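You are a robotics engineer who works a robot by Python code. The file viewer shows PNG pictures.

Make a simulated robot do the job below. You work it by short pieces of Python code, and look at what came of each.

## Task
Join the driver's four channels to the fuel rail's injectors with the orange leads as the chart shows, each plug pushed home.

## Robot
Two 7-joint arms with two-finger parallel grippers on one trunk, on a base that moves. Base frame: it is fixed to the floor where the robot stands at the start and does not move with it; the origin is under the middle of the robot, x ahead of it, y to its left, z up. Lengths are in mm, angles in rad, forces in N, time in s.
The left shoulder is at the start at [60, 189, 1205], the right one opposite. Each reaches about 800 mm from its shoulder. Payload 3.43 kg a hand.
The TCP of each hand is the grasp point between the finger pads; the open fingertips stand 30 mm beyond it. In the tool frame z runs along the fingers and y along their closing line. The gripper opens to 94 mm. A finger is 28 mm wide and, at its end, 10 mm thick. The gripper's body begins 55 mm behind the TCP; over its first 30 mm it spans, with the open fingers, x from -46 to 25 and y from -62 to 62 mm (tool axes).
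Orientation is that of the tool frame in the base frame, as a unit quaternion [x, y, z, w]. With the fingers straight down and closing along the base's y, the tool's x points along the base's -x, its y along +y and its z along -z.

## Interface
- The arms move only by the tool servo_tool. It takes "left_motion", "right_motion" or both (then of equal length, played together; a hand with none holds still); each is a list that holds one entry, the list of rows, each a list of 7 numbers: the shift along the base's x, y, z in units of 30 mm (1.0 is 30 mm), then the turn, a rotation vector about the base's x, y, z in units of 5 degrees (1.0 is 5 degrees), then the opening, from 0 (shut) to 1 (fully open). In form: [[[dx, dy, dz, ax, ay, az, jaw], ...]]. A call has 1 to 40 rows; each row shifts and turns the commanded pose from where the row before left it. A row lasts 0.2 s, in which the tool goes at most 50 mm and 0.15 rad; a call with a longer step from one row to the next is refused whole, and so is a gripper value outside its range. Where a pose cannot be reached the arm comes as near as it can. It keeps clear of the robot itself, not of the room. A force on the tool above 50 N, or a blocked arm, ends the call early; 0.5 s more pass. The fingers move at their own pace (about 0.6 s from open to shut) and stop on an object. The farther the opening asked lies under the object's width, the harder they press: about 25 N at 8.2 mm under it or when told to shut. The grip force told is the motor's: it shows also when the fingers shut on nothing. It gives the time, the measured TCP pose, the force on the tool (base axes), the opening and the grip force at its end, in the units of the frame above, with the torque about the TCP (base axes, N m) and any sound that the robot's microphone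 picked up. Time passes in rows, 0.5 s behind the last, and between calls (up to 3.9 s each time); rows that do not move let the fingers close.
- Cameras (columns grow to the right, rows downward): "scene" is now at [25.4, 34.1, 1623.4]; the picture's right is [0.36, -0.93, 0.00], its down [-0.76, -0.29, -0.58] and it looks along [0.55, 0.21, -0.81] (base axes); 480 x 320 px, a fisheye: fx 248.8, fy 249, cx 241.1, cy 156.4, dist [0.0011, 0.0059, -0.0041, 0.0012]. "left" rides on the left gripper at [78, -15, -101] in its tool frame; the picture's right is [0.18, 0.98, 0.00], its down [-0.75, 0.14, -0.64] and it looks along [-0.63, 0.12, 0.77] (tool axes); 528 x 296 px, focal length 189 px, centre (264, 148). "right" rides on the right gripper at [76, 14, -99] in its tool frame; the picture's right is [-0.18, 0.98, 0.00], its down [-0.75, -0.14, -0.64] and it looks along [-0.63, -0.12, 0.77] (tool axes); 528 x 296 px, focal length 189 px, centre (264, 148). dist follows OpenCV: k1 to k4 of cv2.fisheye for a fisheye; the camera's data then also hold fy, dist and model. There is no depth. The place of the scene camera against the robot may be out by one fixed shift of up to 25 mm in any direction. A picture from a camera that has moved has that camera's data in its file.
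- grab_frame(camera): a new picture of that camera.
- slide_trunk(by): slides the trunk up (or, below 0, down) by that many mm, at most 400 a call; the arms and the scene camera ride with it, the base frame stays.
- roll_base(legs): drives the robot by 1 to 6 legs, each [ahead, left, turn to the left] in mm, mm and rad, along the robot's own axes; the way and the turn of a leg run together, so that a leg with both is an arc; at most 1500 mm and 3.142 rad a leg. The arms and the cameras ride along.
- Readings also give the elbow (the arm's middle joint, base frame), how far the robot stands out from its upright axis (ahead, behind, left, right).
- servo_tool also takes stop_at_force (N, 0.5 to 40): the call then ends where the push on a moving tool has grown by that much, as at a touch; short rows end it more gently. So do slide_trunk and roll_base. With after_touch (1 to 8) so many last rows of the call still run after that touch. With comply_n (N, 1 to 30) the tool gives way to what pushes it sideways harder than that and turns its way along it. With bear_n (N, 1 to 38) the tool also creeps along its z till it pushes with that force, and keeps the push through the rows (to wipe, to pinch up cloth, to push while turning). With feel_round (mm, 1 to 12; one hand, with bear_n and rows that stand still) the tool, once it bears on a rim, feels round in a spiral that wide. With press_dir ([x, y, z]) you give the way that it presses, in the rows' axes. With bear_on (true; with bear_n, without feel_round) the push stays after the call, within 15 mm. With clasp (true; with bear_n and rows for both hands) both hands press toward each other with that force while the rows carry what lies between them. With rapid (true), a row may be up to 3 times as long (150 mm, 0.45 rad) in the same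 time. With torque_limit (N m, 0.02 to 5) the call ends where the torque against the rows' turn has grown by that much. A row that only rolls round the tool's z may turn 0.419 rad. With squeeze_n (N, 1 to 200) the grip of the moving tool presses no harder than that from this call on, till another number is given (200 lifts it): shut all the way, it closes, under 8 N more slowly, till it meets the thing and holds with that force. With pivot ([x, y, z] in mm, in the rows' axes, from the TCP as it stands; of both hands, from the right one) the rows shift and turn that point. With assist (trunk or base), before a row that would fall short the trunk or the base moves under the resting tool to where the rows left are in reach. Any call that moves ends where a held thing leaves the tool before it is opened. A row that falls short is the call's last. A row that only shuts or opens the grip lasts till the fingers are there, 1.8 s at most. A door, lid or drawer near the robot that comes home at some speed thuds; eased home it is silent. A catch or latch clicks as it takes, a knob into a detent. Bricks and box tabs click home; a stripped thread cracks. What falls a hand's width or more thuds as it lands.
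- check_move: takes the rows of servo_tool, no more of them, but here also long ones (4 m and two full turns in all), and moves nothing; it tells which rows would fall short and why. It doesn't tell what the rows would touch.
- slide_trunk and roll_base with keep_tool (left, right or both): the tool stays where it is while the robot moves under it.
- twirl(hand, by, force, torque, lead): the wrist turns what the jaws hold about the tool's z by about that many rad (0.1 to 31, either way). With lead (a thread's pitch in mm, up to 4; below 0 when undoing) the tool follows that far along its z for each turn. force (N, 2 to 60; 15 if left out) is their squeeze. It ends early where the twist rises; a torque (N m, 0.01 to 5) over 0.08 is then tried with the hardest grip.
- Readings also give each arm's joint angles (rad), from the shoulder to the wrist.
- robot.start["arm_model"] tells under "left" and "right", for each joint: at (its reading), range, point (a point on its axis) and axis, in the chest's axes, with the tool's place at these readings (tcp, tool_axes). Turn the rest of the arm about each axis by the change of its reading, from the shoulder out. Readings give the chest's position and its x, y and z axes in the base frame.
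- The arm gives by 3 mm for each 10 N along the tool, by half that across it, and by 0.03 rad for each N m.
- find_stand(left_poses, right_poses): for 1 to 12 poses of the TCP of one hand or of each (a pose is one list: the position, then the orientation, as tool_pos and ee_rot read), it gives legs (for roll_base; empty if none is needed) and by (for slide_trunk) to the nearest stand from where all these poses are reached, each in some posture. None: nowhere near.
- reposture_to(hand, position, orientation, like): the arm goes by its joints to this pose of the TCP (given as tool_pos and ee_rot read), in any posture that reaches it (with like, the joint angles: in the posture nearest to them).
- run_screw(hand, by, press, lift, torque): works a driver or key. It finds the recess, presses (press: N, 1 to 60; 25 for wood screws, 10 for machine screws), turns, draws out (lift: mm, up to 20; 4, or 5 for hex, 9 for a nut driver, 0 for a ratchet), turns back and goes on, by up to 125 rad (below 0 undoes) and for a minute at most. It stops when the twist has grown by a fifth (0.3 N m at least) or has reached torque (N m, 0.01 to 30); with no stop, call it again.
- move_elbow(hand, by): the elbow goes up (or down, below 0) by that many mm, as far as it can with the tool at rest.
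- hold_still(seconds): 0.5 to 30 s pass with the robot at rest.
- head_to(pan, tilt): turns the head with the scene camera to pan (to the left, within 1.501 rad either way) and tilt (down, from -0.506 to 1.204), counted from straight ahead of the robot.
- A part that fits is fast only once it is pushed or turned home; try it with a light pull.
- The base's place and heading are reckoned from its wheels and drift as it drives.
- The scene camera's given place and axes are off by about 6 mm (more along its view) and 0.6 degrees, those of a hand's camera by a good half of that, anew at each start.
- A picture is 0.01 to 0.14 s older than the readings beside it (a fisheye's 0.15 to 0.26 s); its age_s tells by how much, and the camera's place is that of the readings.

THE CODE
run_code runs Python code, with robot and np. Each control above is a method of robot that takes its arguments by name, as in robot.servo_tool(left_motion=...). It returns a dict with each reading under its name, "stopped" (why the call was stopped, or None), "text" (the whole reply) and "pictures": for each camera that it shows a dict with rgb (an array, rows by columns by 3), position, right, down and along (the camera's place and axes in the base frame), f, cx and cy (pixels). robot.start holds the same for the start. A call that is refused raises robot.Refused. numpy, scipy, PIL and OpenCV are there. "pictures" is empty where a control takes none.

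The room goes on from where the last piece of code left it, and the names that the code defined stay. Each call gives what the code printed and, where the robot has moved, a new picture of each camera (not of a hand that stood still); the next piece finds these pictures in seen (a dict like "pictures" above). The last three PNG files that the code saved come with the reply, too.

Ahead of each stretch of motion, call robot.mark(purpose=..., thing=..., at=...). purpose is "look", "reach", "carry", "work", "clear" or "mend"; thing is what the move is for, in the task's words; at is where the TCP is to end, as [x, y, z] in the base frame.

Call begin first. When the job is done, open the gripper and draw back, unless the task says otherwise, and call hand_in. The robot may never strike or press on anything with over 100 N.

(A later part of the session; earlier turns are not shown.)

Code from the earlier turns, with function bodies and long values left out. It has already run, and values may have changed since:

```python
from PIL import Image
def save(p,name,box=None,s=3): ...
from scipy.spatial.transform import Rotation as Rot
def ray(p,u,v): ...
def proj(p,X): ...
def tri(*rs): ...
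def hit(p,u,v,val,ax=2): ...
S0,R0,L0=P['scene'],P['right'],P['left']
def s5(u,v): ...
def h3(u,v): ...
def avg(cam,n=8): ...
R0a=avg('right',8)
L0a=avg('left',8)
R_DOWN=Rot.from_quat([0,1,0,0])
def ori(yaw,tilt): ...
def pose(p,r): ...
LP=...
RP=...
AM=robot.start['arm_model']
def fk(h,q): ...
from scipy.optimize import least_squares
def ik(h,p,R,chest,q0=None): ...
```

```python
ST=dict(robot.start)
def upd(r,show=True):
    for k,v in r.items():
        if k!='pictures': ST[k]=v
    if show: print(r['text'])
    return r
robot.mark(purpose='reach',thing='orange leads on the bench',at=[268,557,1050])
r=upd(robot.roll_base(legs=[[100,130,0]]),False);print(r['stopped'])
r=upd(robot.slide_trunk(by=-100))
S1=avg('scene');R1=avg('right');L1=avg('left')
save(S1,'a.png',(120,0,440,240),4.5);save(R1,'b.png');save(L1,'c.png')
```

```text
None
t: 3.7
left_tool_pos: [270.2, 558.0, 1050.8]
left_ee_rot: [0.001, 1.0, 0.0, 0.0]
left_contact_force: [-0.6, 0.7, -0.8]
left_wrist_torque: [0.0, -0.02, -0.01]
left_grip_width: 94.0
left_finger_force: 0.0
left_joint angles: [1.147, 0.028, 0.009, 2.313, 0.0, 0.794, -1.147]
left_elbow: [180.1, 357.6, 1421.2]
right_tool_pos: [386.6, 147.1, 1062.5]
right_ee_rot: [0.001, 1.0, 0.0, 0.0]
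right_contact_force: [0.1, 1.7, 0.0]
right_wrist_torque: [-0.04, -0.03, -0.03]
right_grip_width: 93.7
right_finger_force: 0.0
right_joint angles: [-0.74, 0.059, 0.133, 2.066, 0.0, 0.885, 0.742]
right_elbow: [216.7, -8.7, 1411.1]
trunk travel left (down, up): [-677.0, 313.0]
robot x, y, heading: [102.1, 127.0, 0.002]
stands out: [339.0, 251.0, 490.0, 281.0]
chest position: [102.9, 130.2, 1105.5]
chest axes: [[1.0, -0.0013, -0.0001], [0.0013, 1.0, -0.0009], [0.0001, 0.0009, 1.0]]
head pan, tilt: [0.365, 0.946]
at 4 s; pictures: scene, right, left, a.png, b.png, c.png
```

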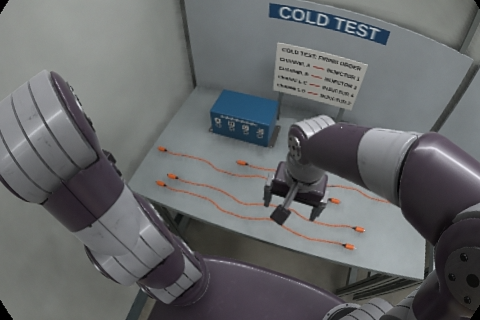

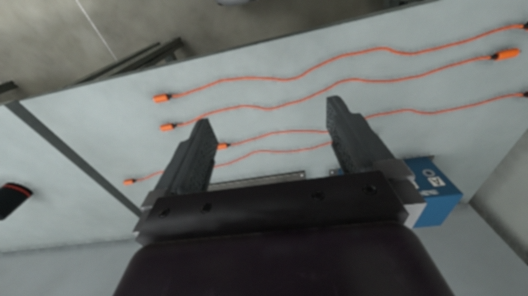

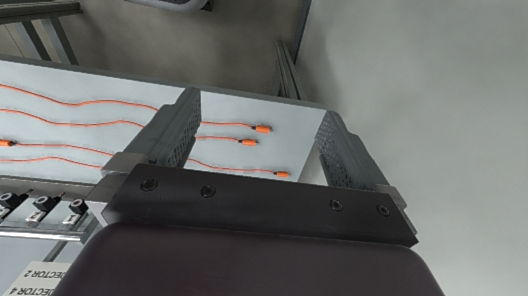

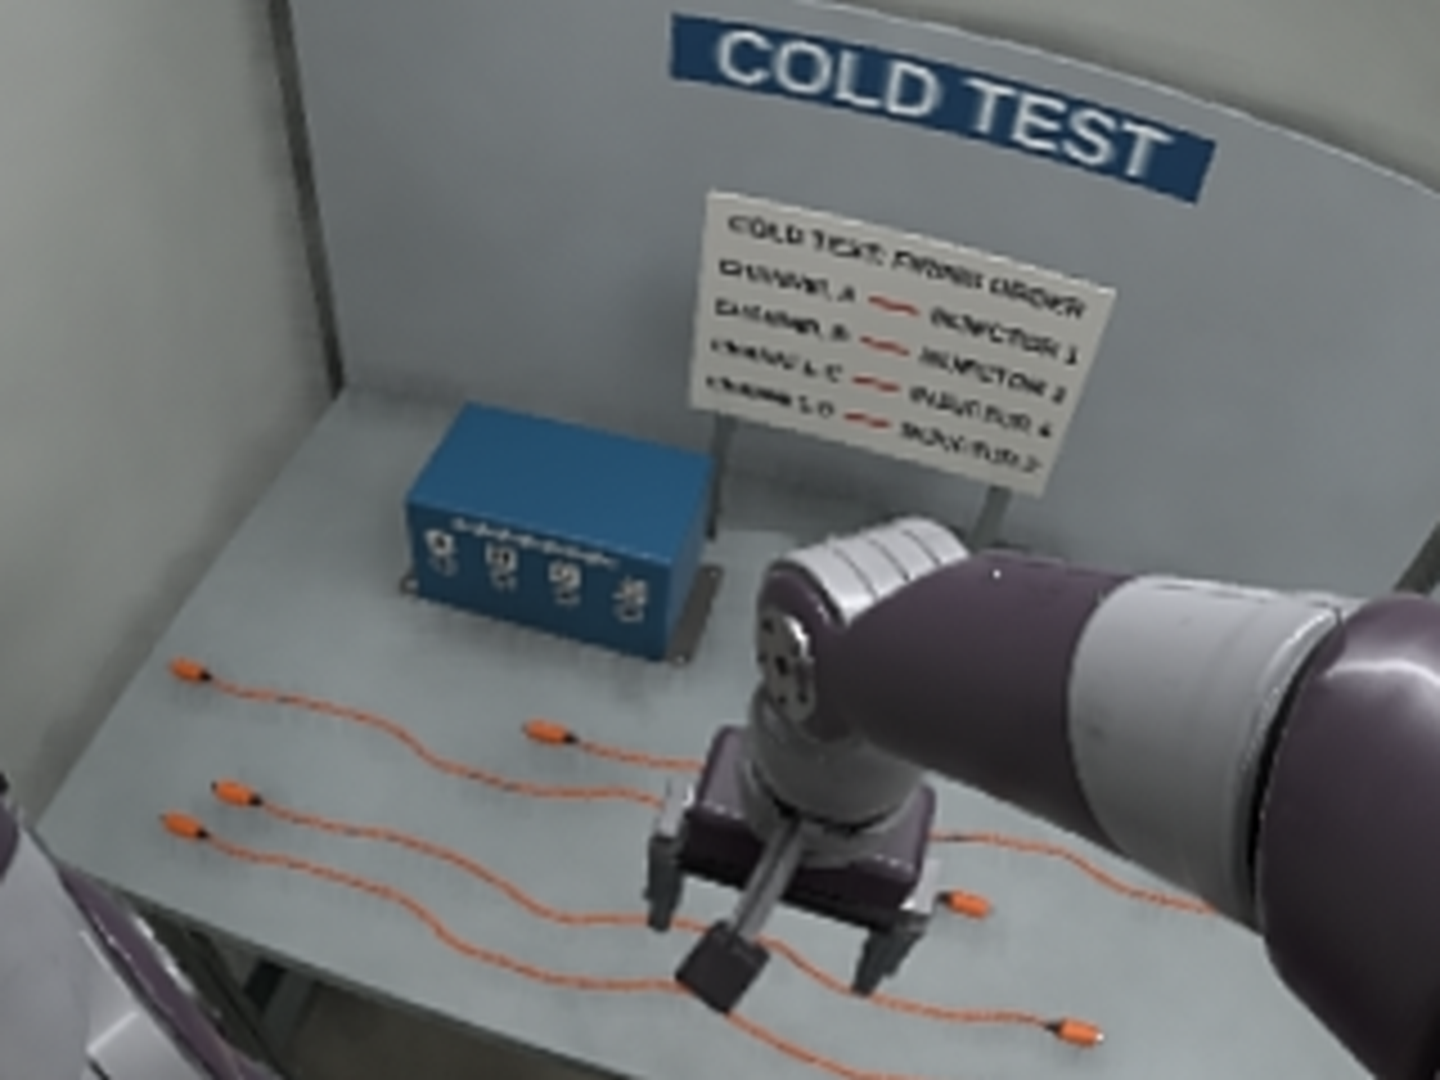

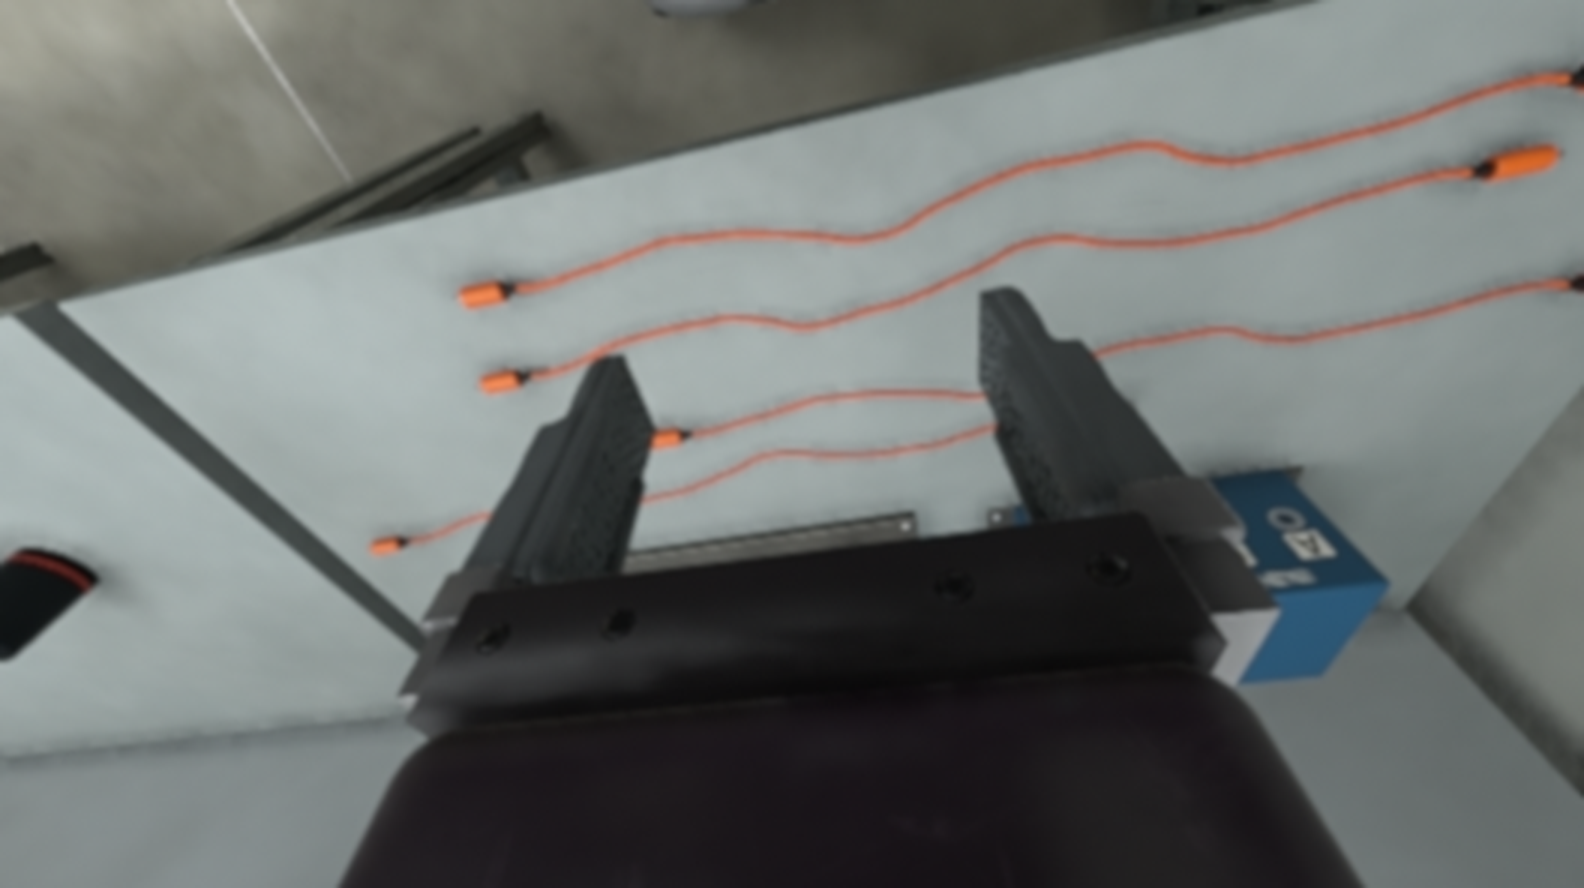

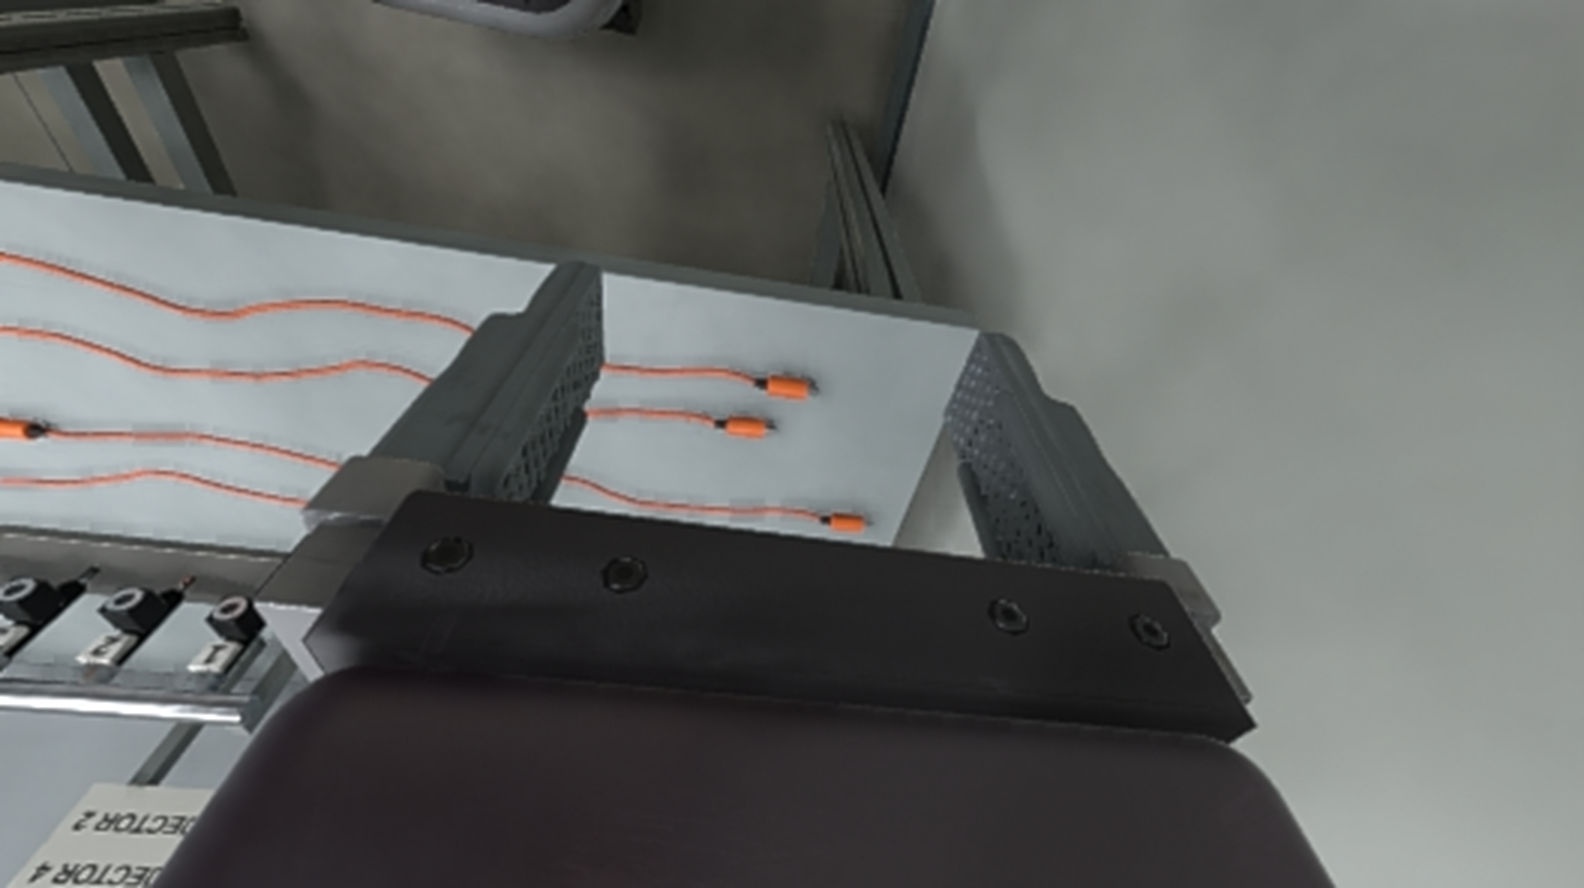

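```python
print(tri(ray(R0,*h3(720,323)),ray(L0,*h3(157,325)),ray(R1,*h3(483,294))))
print(tri(ray(R0,*h3(714,389)),ray(L0,*h3(167,385)),ray(R1,*h3(500,381))))
print(tri(ray(R0,*h3(830,434)),ray(L0,*h3(315,460)),ray(R1,*h3(665,438))))
print(tri(ray(L0,*h3(22,473)),ray(R1,*h3(385,546))))
print(tri(ray(R0,*h3(1504,232)),ray(L0,*h3(862,460)),ray(L1,*h3(747,427)),ray(R1,*h3(1522,162))))
print(tri(ray(L0,*h3(897,433)),ray(L1,*h3(788,387))))
print(tri(ray(L0,*h3(926,529)),ray(L1,*h3(848,522))))
print(hit(R0,*h3(1184,411),812),hit(R1,*h3(385,546),812))
from scipy.spatial.transform import Slerp
from scipy.ndimage import gaussian_filter1d
JAW={'left':1.0,'right':1.0}
def cur(h): return np.array(ST[h+'_tool_pos'],float),Rot.from_quat(ST[h+'_ee_rot'])
def dense(h,wps,blend=25,start=None):
    p0,r0=cur(h) if start is None else start
    W=[(p0,r0,JAW[h])]
    for p,r,j in wps: W.append((np.array(p,float),W[-1][1] if r is None else r,W[-1][2] if j is None else j/94))
    d=[0]
    for a,b in zip(W,W[1:]): d.append(d[-1]+max(np.linalg.norm(b[0]-a[0]),330*(b[1]*a[1].inv()).magnitude(),1e-2))
    N=400;s=np.linspace(0,d[-1],N)
    Pp=np.stack([np.interp(s,d,[w[0][i] for w in W]) for i in range(3)],1)
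    if len(W)>2 and blend:
        sg=min(blend/(d[-1]/N)/2,N/8)
        ext=np.vstack([2*Pp[0]-Pp[:0:-1],Pp,2*Pp[-1]-Pp[-2::-1]]);Pp=gaussian_filter1d(ext,sg,axis=0)[N-1:2*N-1]
    return s,Pp,Slerp(d,Rot.concatenate([w[1] for w in W])),np.interp(s,d,[w[2] for w in W])
def mkrows(D,n):
    s,Pp,sl,J=D
    t=(np.arange(n)+.5);k=min(3,n/2);v=np.minimum(1,np.minimum(t,n-t)/k);u=np.clip(np.r_[0,np.cumsum(v)/v.sum()]*s[-1],0,s[-1])
    pp=np.stack([np.interp(u,s,Pp[:,i]) for i in range(3)],1);rr=sl(u);jj=np.interp(u,s,J)
    return [[float(x) for x in np.r_[(pp[i+1]-pp[i])/30,np.degrees((rr[i+1]*rr[i].inv()).as_rotvec())/5,np.clip(jj[i+1],0,1)]] for i in range(n)]
def plan(left=None,right=None,step=36,blend=25):
    D={h:dense(h,w,blend) for h,w in(('left',left),('right',right)) if w}
    L=max(d[0][-1] for d in D.values());n=int(np.ceil(L/step));n=min(40,n+min(3,n))
    return {h+'_motion':[mkrows(d,n)] for h,d in D.items()}
def brief(r,hs=('left','right')):
    print('t',r.get('t'),'stopped:',r['stopped'],{k:v for k,v in r.items() if k not in robot.start})
    for h in hs:
        print(h,r[h+'_tool_pos'],(Rot.from_quat(r[h+'_ee_rot'])*R_DOWN.inv()).as_euler('ZYX',degrees=True),'F',r[h+'_contact_force'],'T',r[h+'_wrist_torque'],'w',r[h+'_grip_width'],r[h+'_finger_force'],'q',r[h+'_joint angles'])
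def run(m,**kw):
    r=upd(robot.servo_tool(**m,**kw),False)
    for k,v in m.items(): JAW[k.split('_')[0]]=v[0][-1][6]
    brief(r,[k.split('_')[0] for k in m]);return r
TH=20
m=plan(left=[([606,325,895],ori(90,TH),44)],right=[([636,-280,895],ori(-90,TH),44)])
print(len(m['left_motion'][0]),robot.check_move(**m)['text'])
```

```text
(array([428.49, -74.88, 813.  ]), [2.1, 7.6, 6.3])
(array([494.02, -98.08, 813.63]), [2.1, 6.4, 5.6])
(array([568.03,   3.32, 813.96]), [2.6, 5.0, 5.4])
(array([ 629.43, -281.7 ,  826.74]), [7.1, 7.1])
(array([469.12, 556.93, 804.52]), [2.6, 2.2, 2.2, 1.8])
(array([422.38, 580.43, 807.29]), [0.1, 0.1])
(array([561.64, 660.72, 799.74]), [0.2, 0.2])
[607.25 347.38 812.  ] [ 648.49 -295.56  812.  ]
18 every row is in reach
at 4 s; pictures: scene
```

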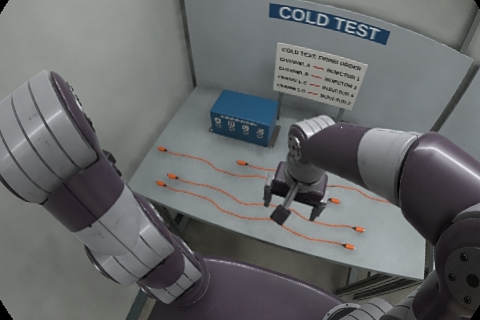

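```python
m=plan(left=[([604,328,890],ori(90,TH),44)],right=[([640,-280,890],ori(-90,TH),44)])
robot.mark(purpose='reach',thing='both plugs of the rearmost orange lead',at=[604,328,890])
r=run(m)
S2=avg('scene');R2=avg('right');L2=avg('left')
save(R2,'b.png');save(L2,'c.png')
```

```text
t 8.5 stopped: None {"left joints allow a turn about the tool's z of": [5.061, -0.873], "right joints allow a turn about the tool's z of": [1.396, -4.538]}
left [604.1, 327.6, 892.2] [ 89.97 -20.04   0.17] F [0.5, -0.8, -0.4] T [0.0, -0.01, -0.01] w 44.8 0.1 q [-0.136, 0.707, 0.293, 1.501, -0.515, 0.759, 2.105]
right [640.4, -279.7, 890.9] [-89.76 -19.63   0.04] F [-0.2, 0.1, 0.7] T [0.01, -0.03, -0.03] w 43.1 0.0 q [0.305, 0.892, 0.202, 1.236, -0.485, 0.761, 1.607]
at 8 s; pictures: scene, right, left, b.png, c.png
```

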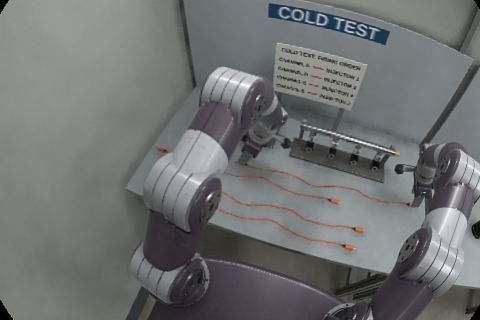

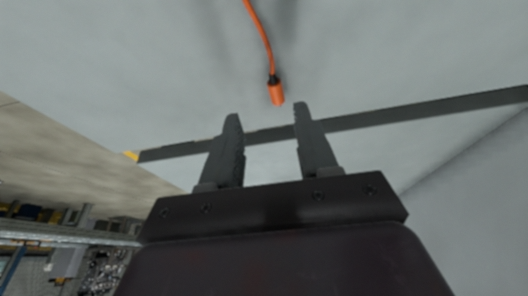

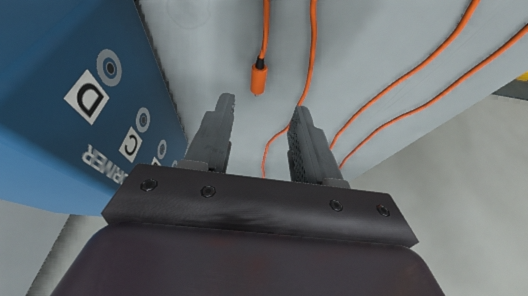

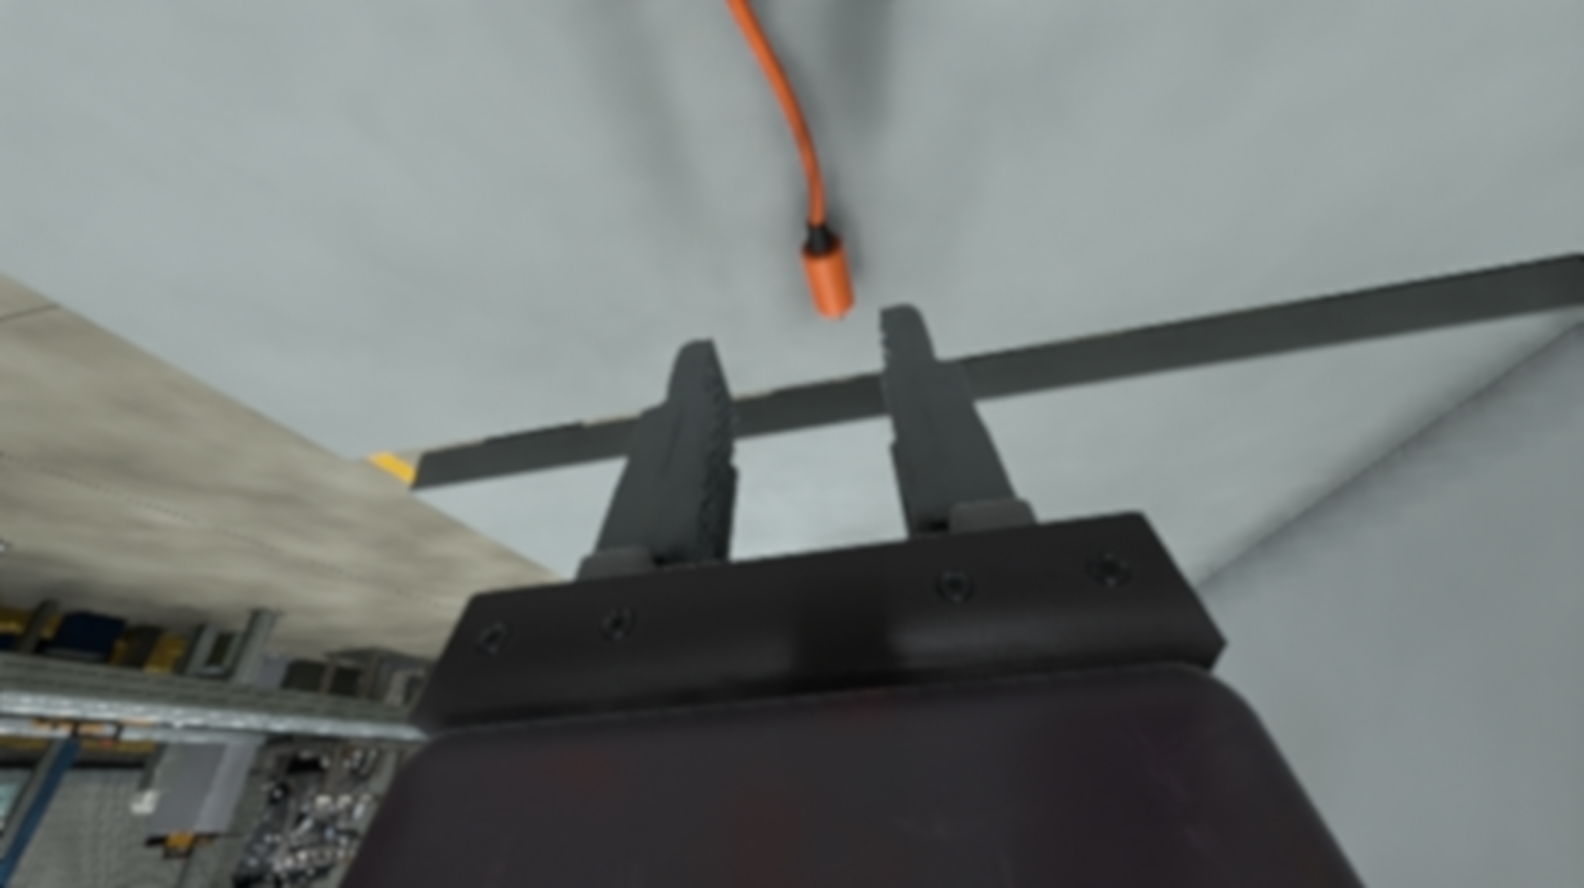

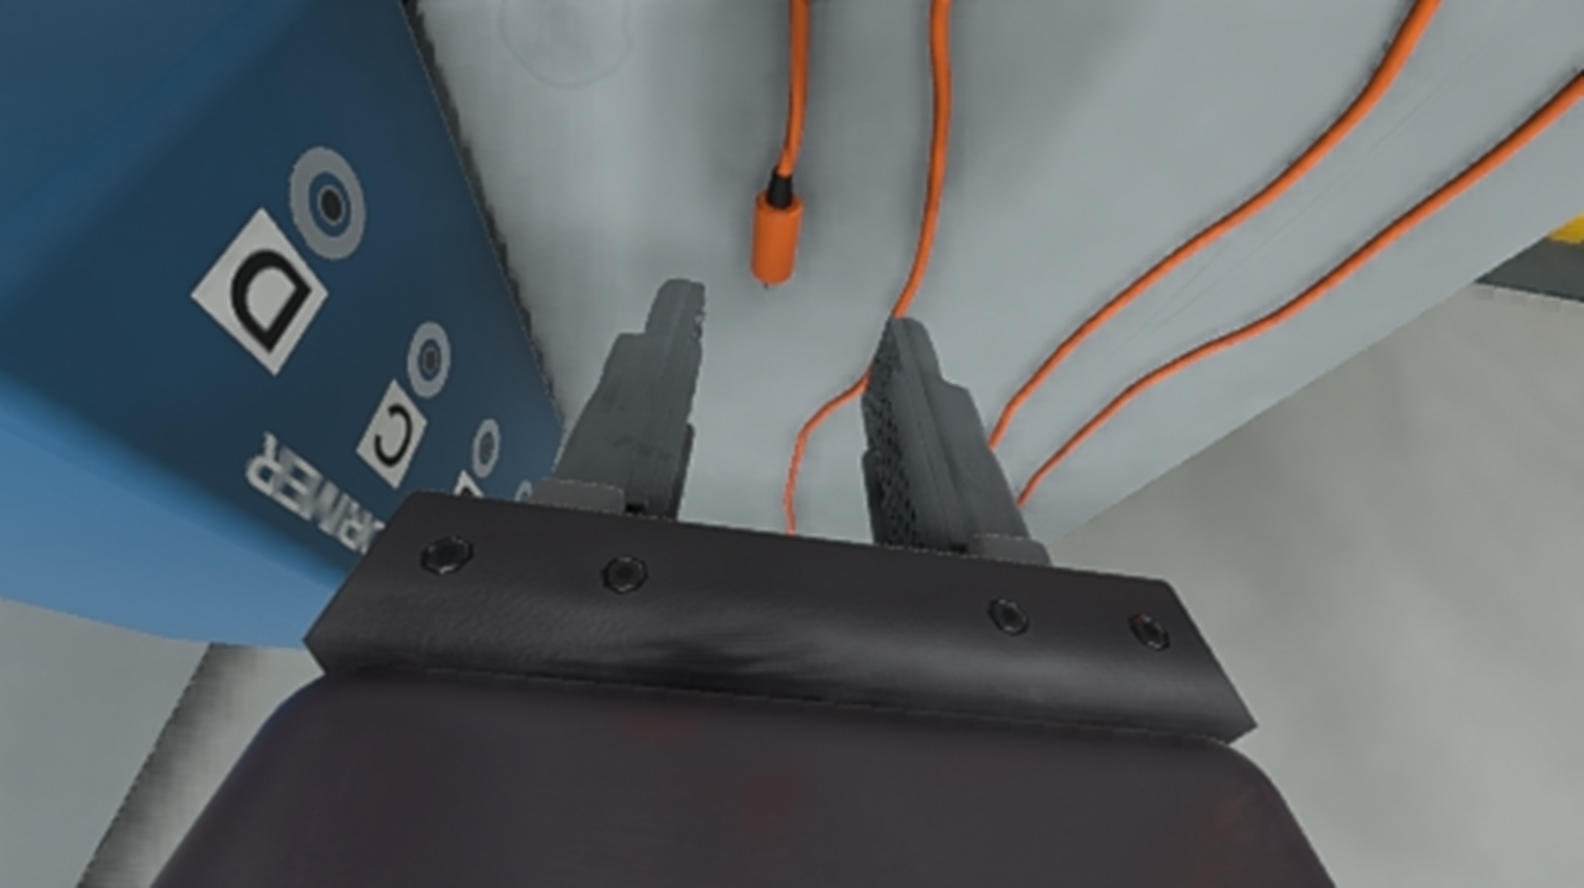

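```python
def tag(p,h,r): p['tp']=np.array(r[h+'_tool_pos'],float);p['tr']=Rot.from_quat(r[h+'_ee_rot']);p['h']=h;return p
tag(L2,'left',ST);tag(R2,'right',ST);tag(L0,'left',robot.start);tag(R0,'right',robot.start)
for p,w in((L2,44.8),(R2,43.1),(L0,94),(R0,93.7)):
    print(p['h'],p['tr'].inv().apply(p['position']-p['tp']))
    pts=[[14,-w/2,30],[14,w/2,30],[-14,-w/2,30],[-14,w/2,30]]
    print(((proj(p,p['tp']+p['tr'].apply(pts))+.5)*3).round().tolist())
print(tri(ray(L2,*h3(776,238)),ray(R0,*h3(1184,411))))
print(tri(ray(R2,*h3(829,277)),ray(R1,*h3(385,546))))
print(tri(ray(R2,*h3(829,277)),ray(L0,*h3(22,473))))
save(L2,'a.png',(200,45,330,175),9);save(R2,'b.png',(200,60,330,190),9);save(S2,'c.png',(140,100,440,270),5)
```

```text
left [  77.31  -16.06 -101.49]
[[722.0, 293.0], [897.0, 324.0], [711.0, 386.0], [867.0, 410.0]]
right [ 76.08  15.61 -98.15]
[[696.0, 323.0], [868.0, 293.0], [725.0, 411.0], [879.0, 388.0]]
left [  75.6  -13.5 -101.9]
[[609.0, 266.0], [980.0, 331.0], [611.0, 364.0], [942.0, 416.0]]
right [ 75.7  14.3 -99.1]
[[603.0, 336.0], [977.0, 272.0], [641.0, 422.0], [975.0, 371.0]]
(array([613.33, 351.77, 804.61]), [0.7, 0.7])
(array([ 653.74, -308.43,  808.82]), [5.6, 5.6])
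(array([ 651.68, -321.18,  804.85]), [1.2, 1.2])
at 8 s; pictures: a.png, b.png, c.png
```

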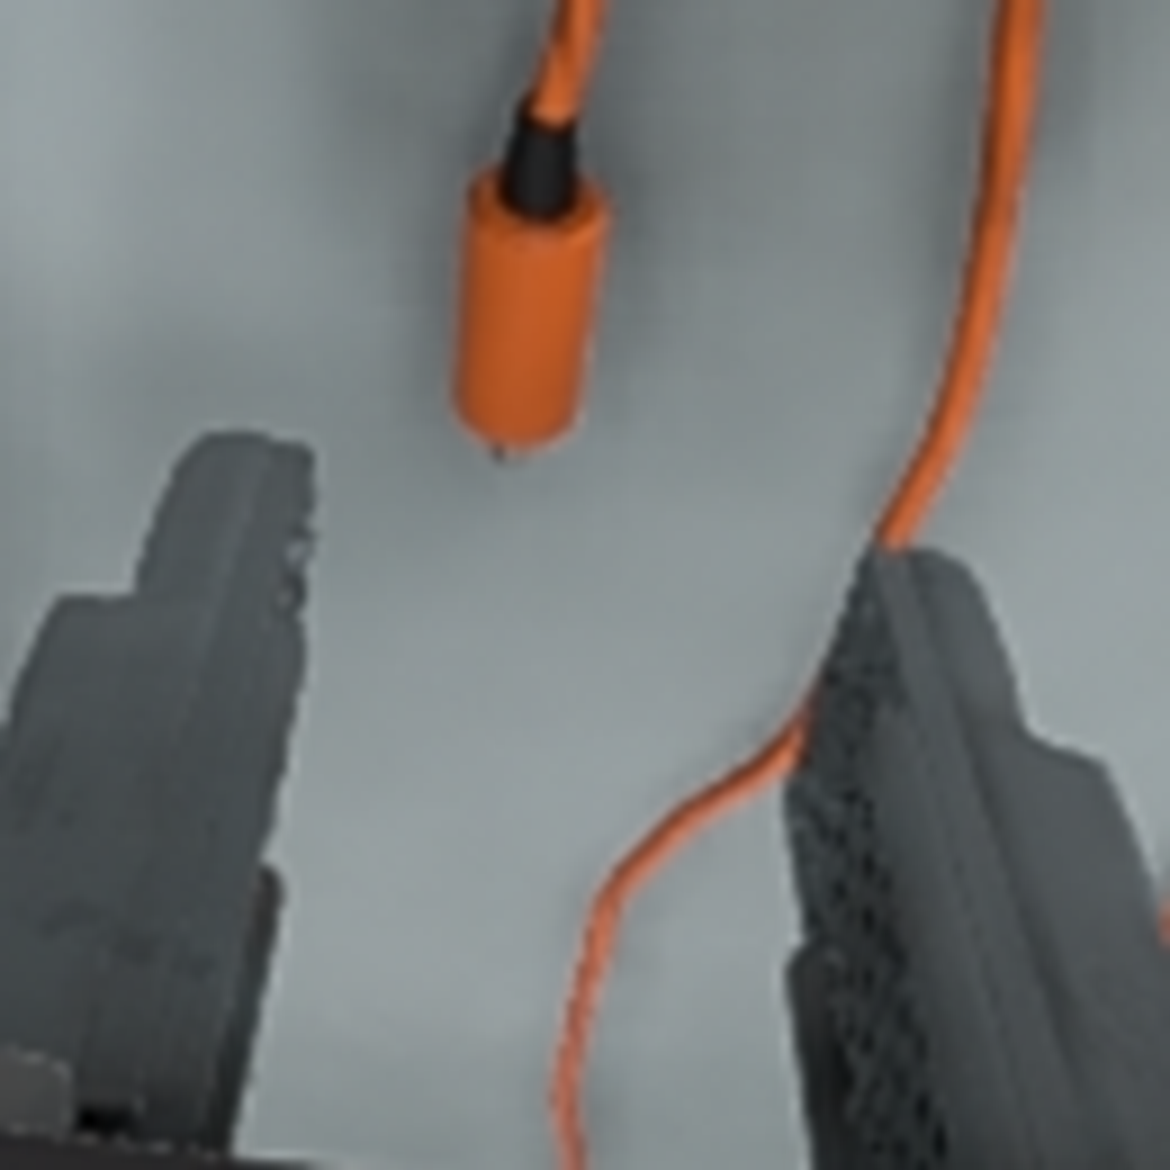

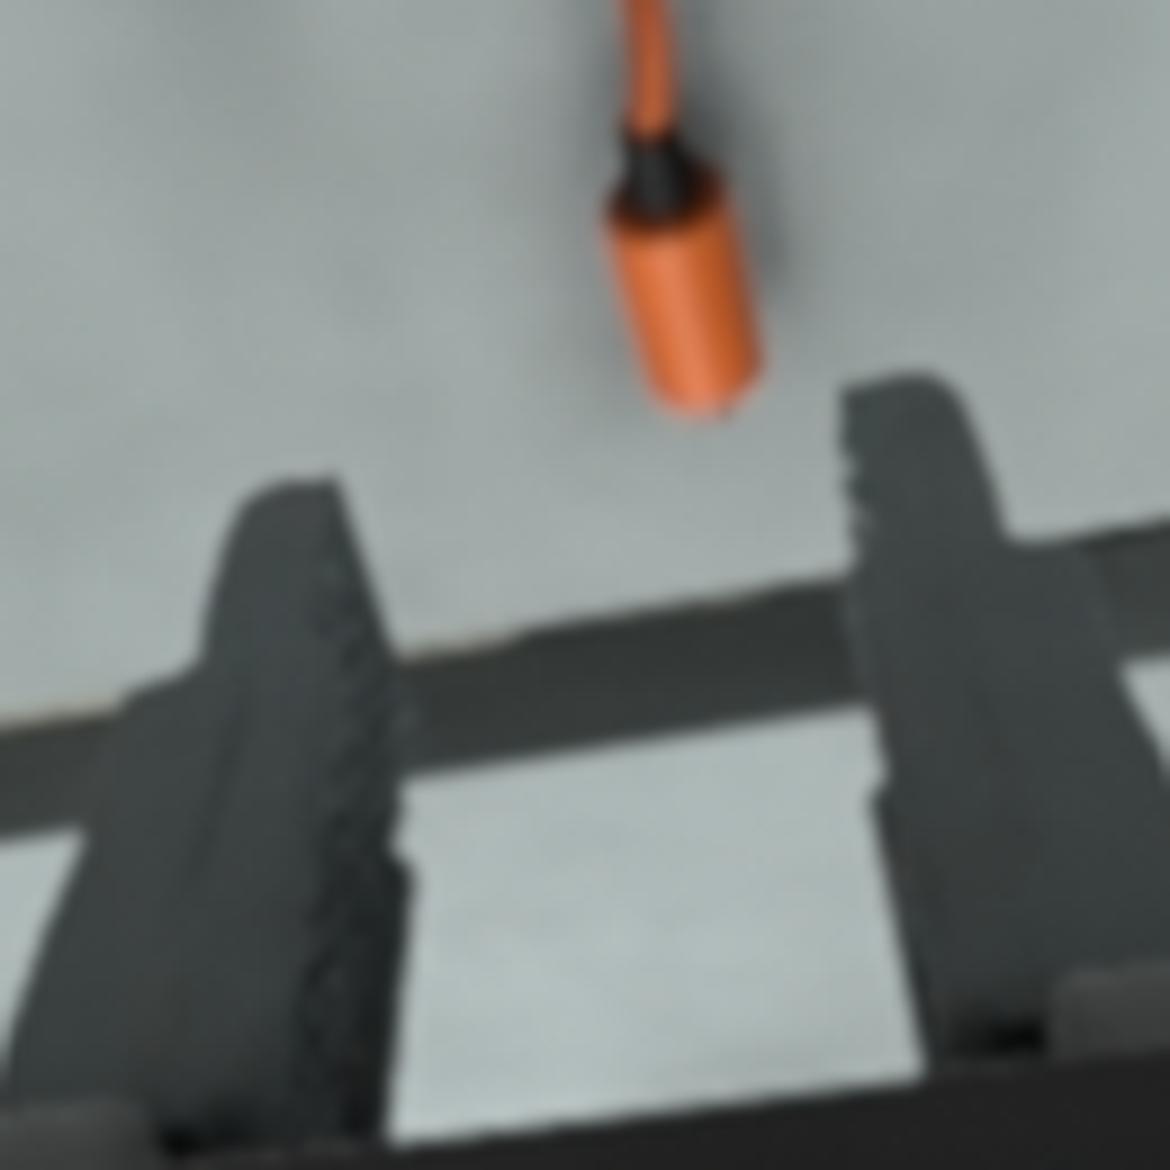

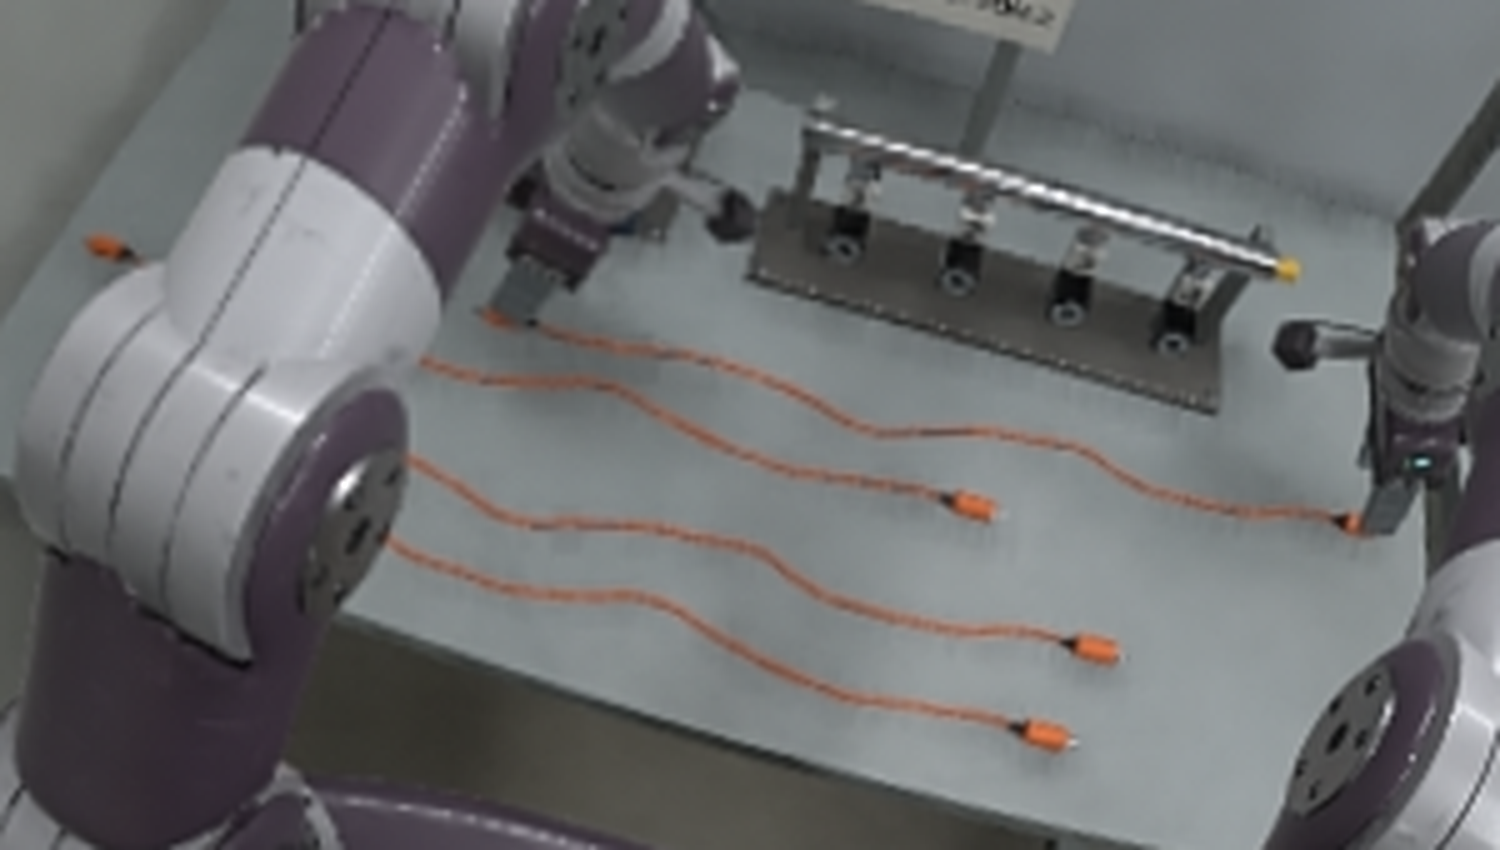

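```python
tag(L1,'left',{'left_tool_pos':[270.2,558.0,1050.8],'left_ee_rot':[0.001,1,0,0]});tag(R1,'right',{'right_tool_pos':[386.6,147.1,1062.5],'right_ee_rot':[0.001,1,0,0]})
def camR(p): return Rot.from_matrix(np.stack([p['right'],p['down'],p['along']],1))
for p in (L0,L1,L2,R0,R1,R2):
    print(p['h'],p['tr'].inv().apply(p['position']-p['tp']),(p['tr'].inv()*camR(p)).as_euler('ZXY',degrees=True))
print(L0a['position'],L0['position'],L2['position'],seen['left']['position'],r['pictures'].keys(),ST['left_ee_rot'])
for h in('left','right'):
    t,R,_=fk(h,ST[h+'_joint angles']);C=np.array(ST['chest axes']).T
    print(C@t+ST['chest position'],ST[h+'_tool_pos'])
print(r['text'])
```

```text
left [  75.6  -13.5 -101.9] [ 79.23 -39.92  -0.1 ]
left [  76.67  -15.45 -100.4 ] [ 79.25 -39.86  -0.16]
left [  77.31  -16.06 -101.49] [ 79.27 -39.91  -0.14]
right [ 75.7  14.3 -99.1] [100.56 -39.97  -0.01]
right [ 76.83  13.95 -99.7 ] [100.44 -39.91  -0.12]
right [ 76.08  15.61 -98.15] [100.55 -40.1   -0.3 ]
[  92.2  413.1 1251.9] [  92.2  413.1 1251.9] [620.4 220.2 961. ] [620.4 220.2 961. ] dict_keys([]) [-0.696, 0.696, 0.124, 0.122]
[603.98 326.25 893.  ] [604.1, 327.6, 892.2]
[ 640.82 -280.9   891.26] [640.4, -279.7, 890.9]
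t: 8.5
left_tool_pos: [604.1, 327.6, 892.2]
left_ee_rot: [-0.696, 0.696, 0.124, 0.122]
left_contact_force: [0.5, -0.8, -0.4]
left_wrist_torque: [0.0, -0.01, -0.01]
left_grip_width: 44.8
left_finger_force: 0.1
left_joint angles: [-0.136, 0.707, 0.293, 1.501, -0.515, 0.759, 2.105]
left_elbow: [412.7, 285.7, 1281.6]
right_tool_pos: [640.4, -279.7, 890.9]
right_ee_rot: [0.695, 0.698, -0.12, 0.121]
right_contact_force: [-0.2, 0.1, 0.7]
right_wrist_torque: [0.01, -0.03, -0.03]
right_grip_width: 43.1
right_finger_force: 0.0
right_joint angles: [0.305, 0.892, 0.202, 1.236, -0.485, 0.761, 1.607]
right_elbow: [429.3, -144.8, 1248.6]
left joints allow a turn about the tool's z of: [5.061, -0.873]
right joints allow a turn about the tool's z of: [1.396, -4.538]
trunk travel left (down, up): [-677.0, 313.0]
robot x, y, heading: [102.1, 127.0, 0.002]
stands out: [588.0, 251.0, 262.0, 433.0]
chest position: [103.8, 129.2, 1104.8]
chest axes: [[1.0, -0.0013, -0.0023], [0.0013, 1.0, 0.0006], [0.0023, -0.0006, 1.0]]
head pan, tilt: [0.365, 0.946]
at 8 s; pictures: none, as the robot has not moved
```

```python
from PIL import ImageDraw
def zoom(p,name,box,s,gam=1.0,marks=(),grid=10):
    a=np.asarray(p['rgb'],float);a=255*(a/255)**gam
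    im=Image.fromarray(a.clip(0,255).astype(np.uint8)).crop(box);im=im.resize((int(im.width*s),int(im.height*s)),Image.BICUBIC)
    d=ImageDraw.Draw(im)
    for u,v in marks:
        x=(u+.5-box[0])*s;y=(v+.5-box[1])*s;d.ellipse([x-1.5,y-1.5,x+1.5,y+1.5],fill=(0,255,0))
    if name: im.save(name)
    return im
zoom(L2,'a.png',(95,80,425,260),5,0.55);zoom(R2,'b.png',(95,80,425,260),5,0.55)
```

```text
at 8 s; pictures: a.png, b.png
```

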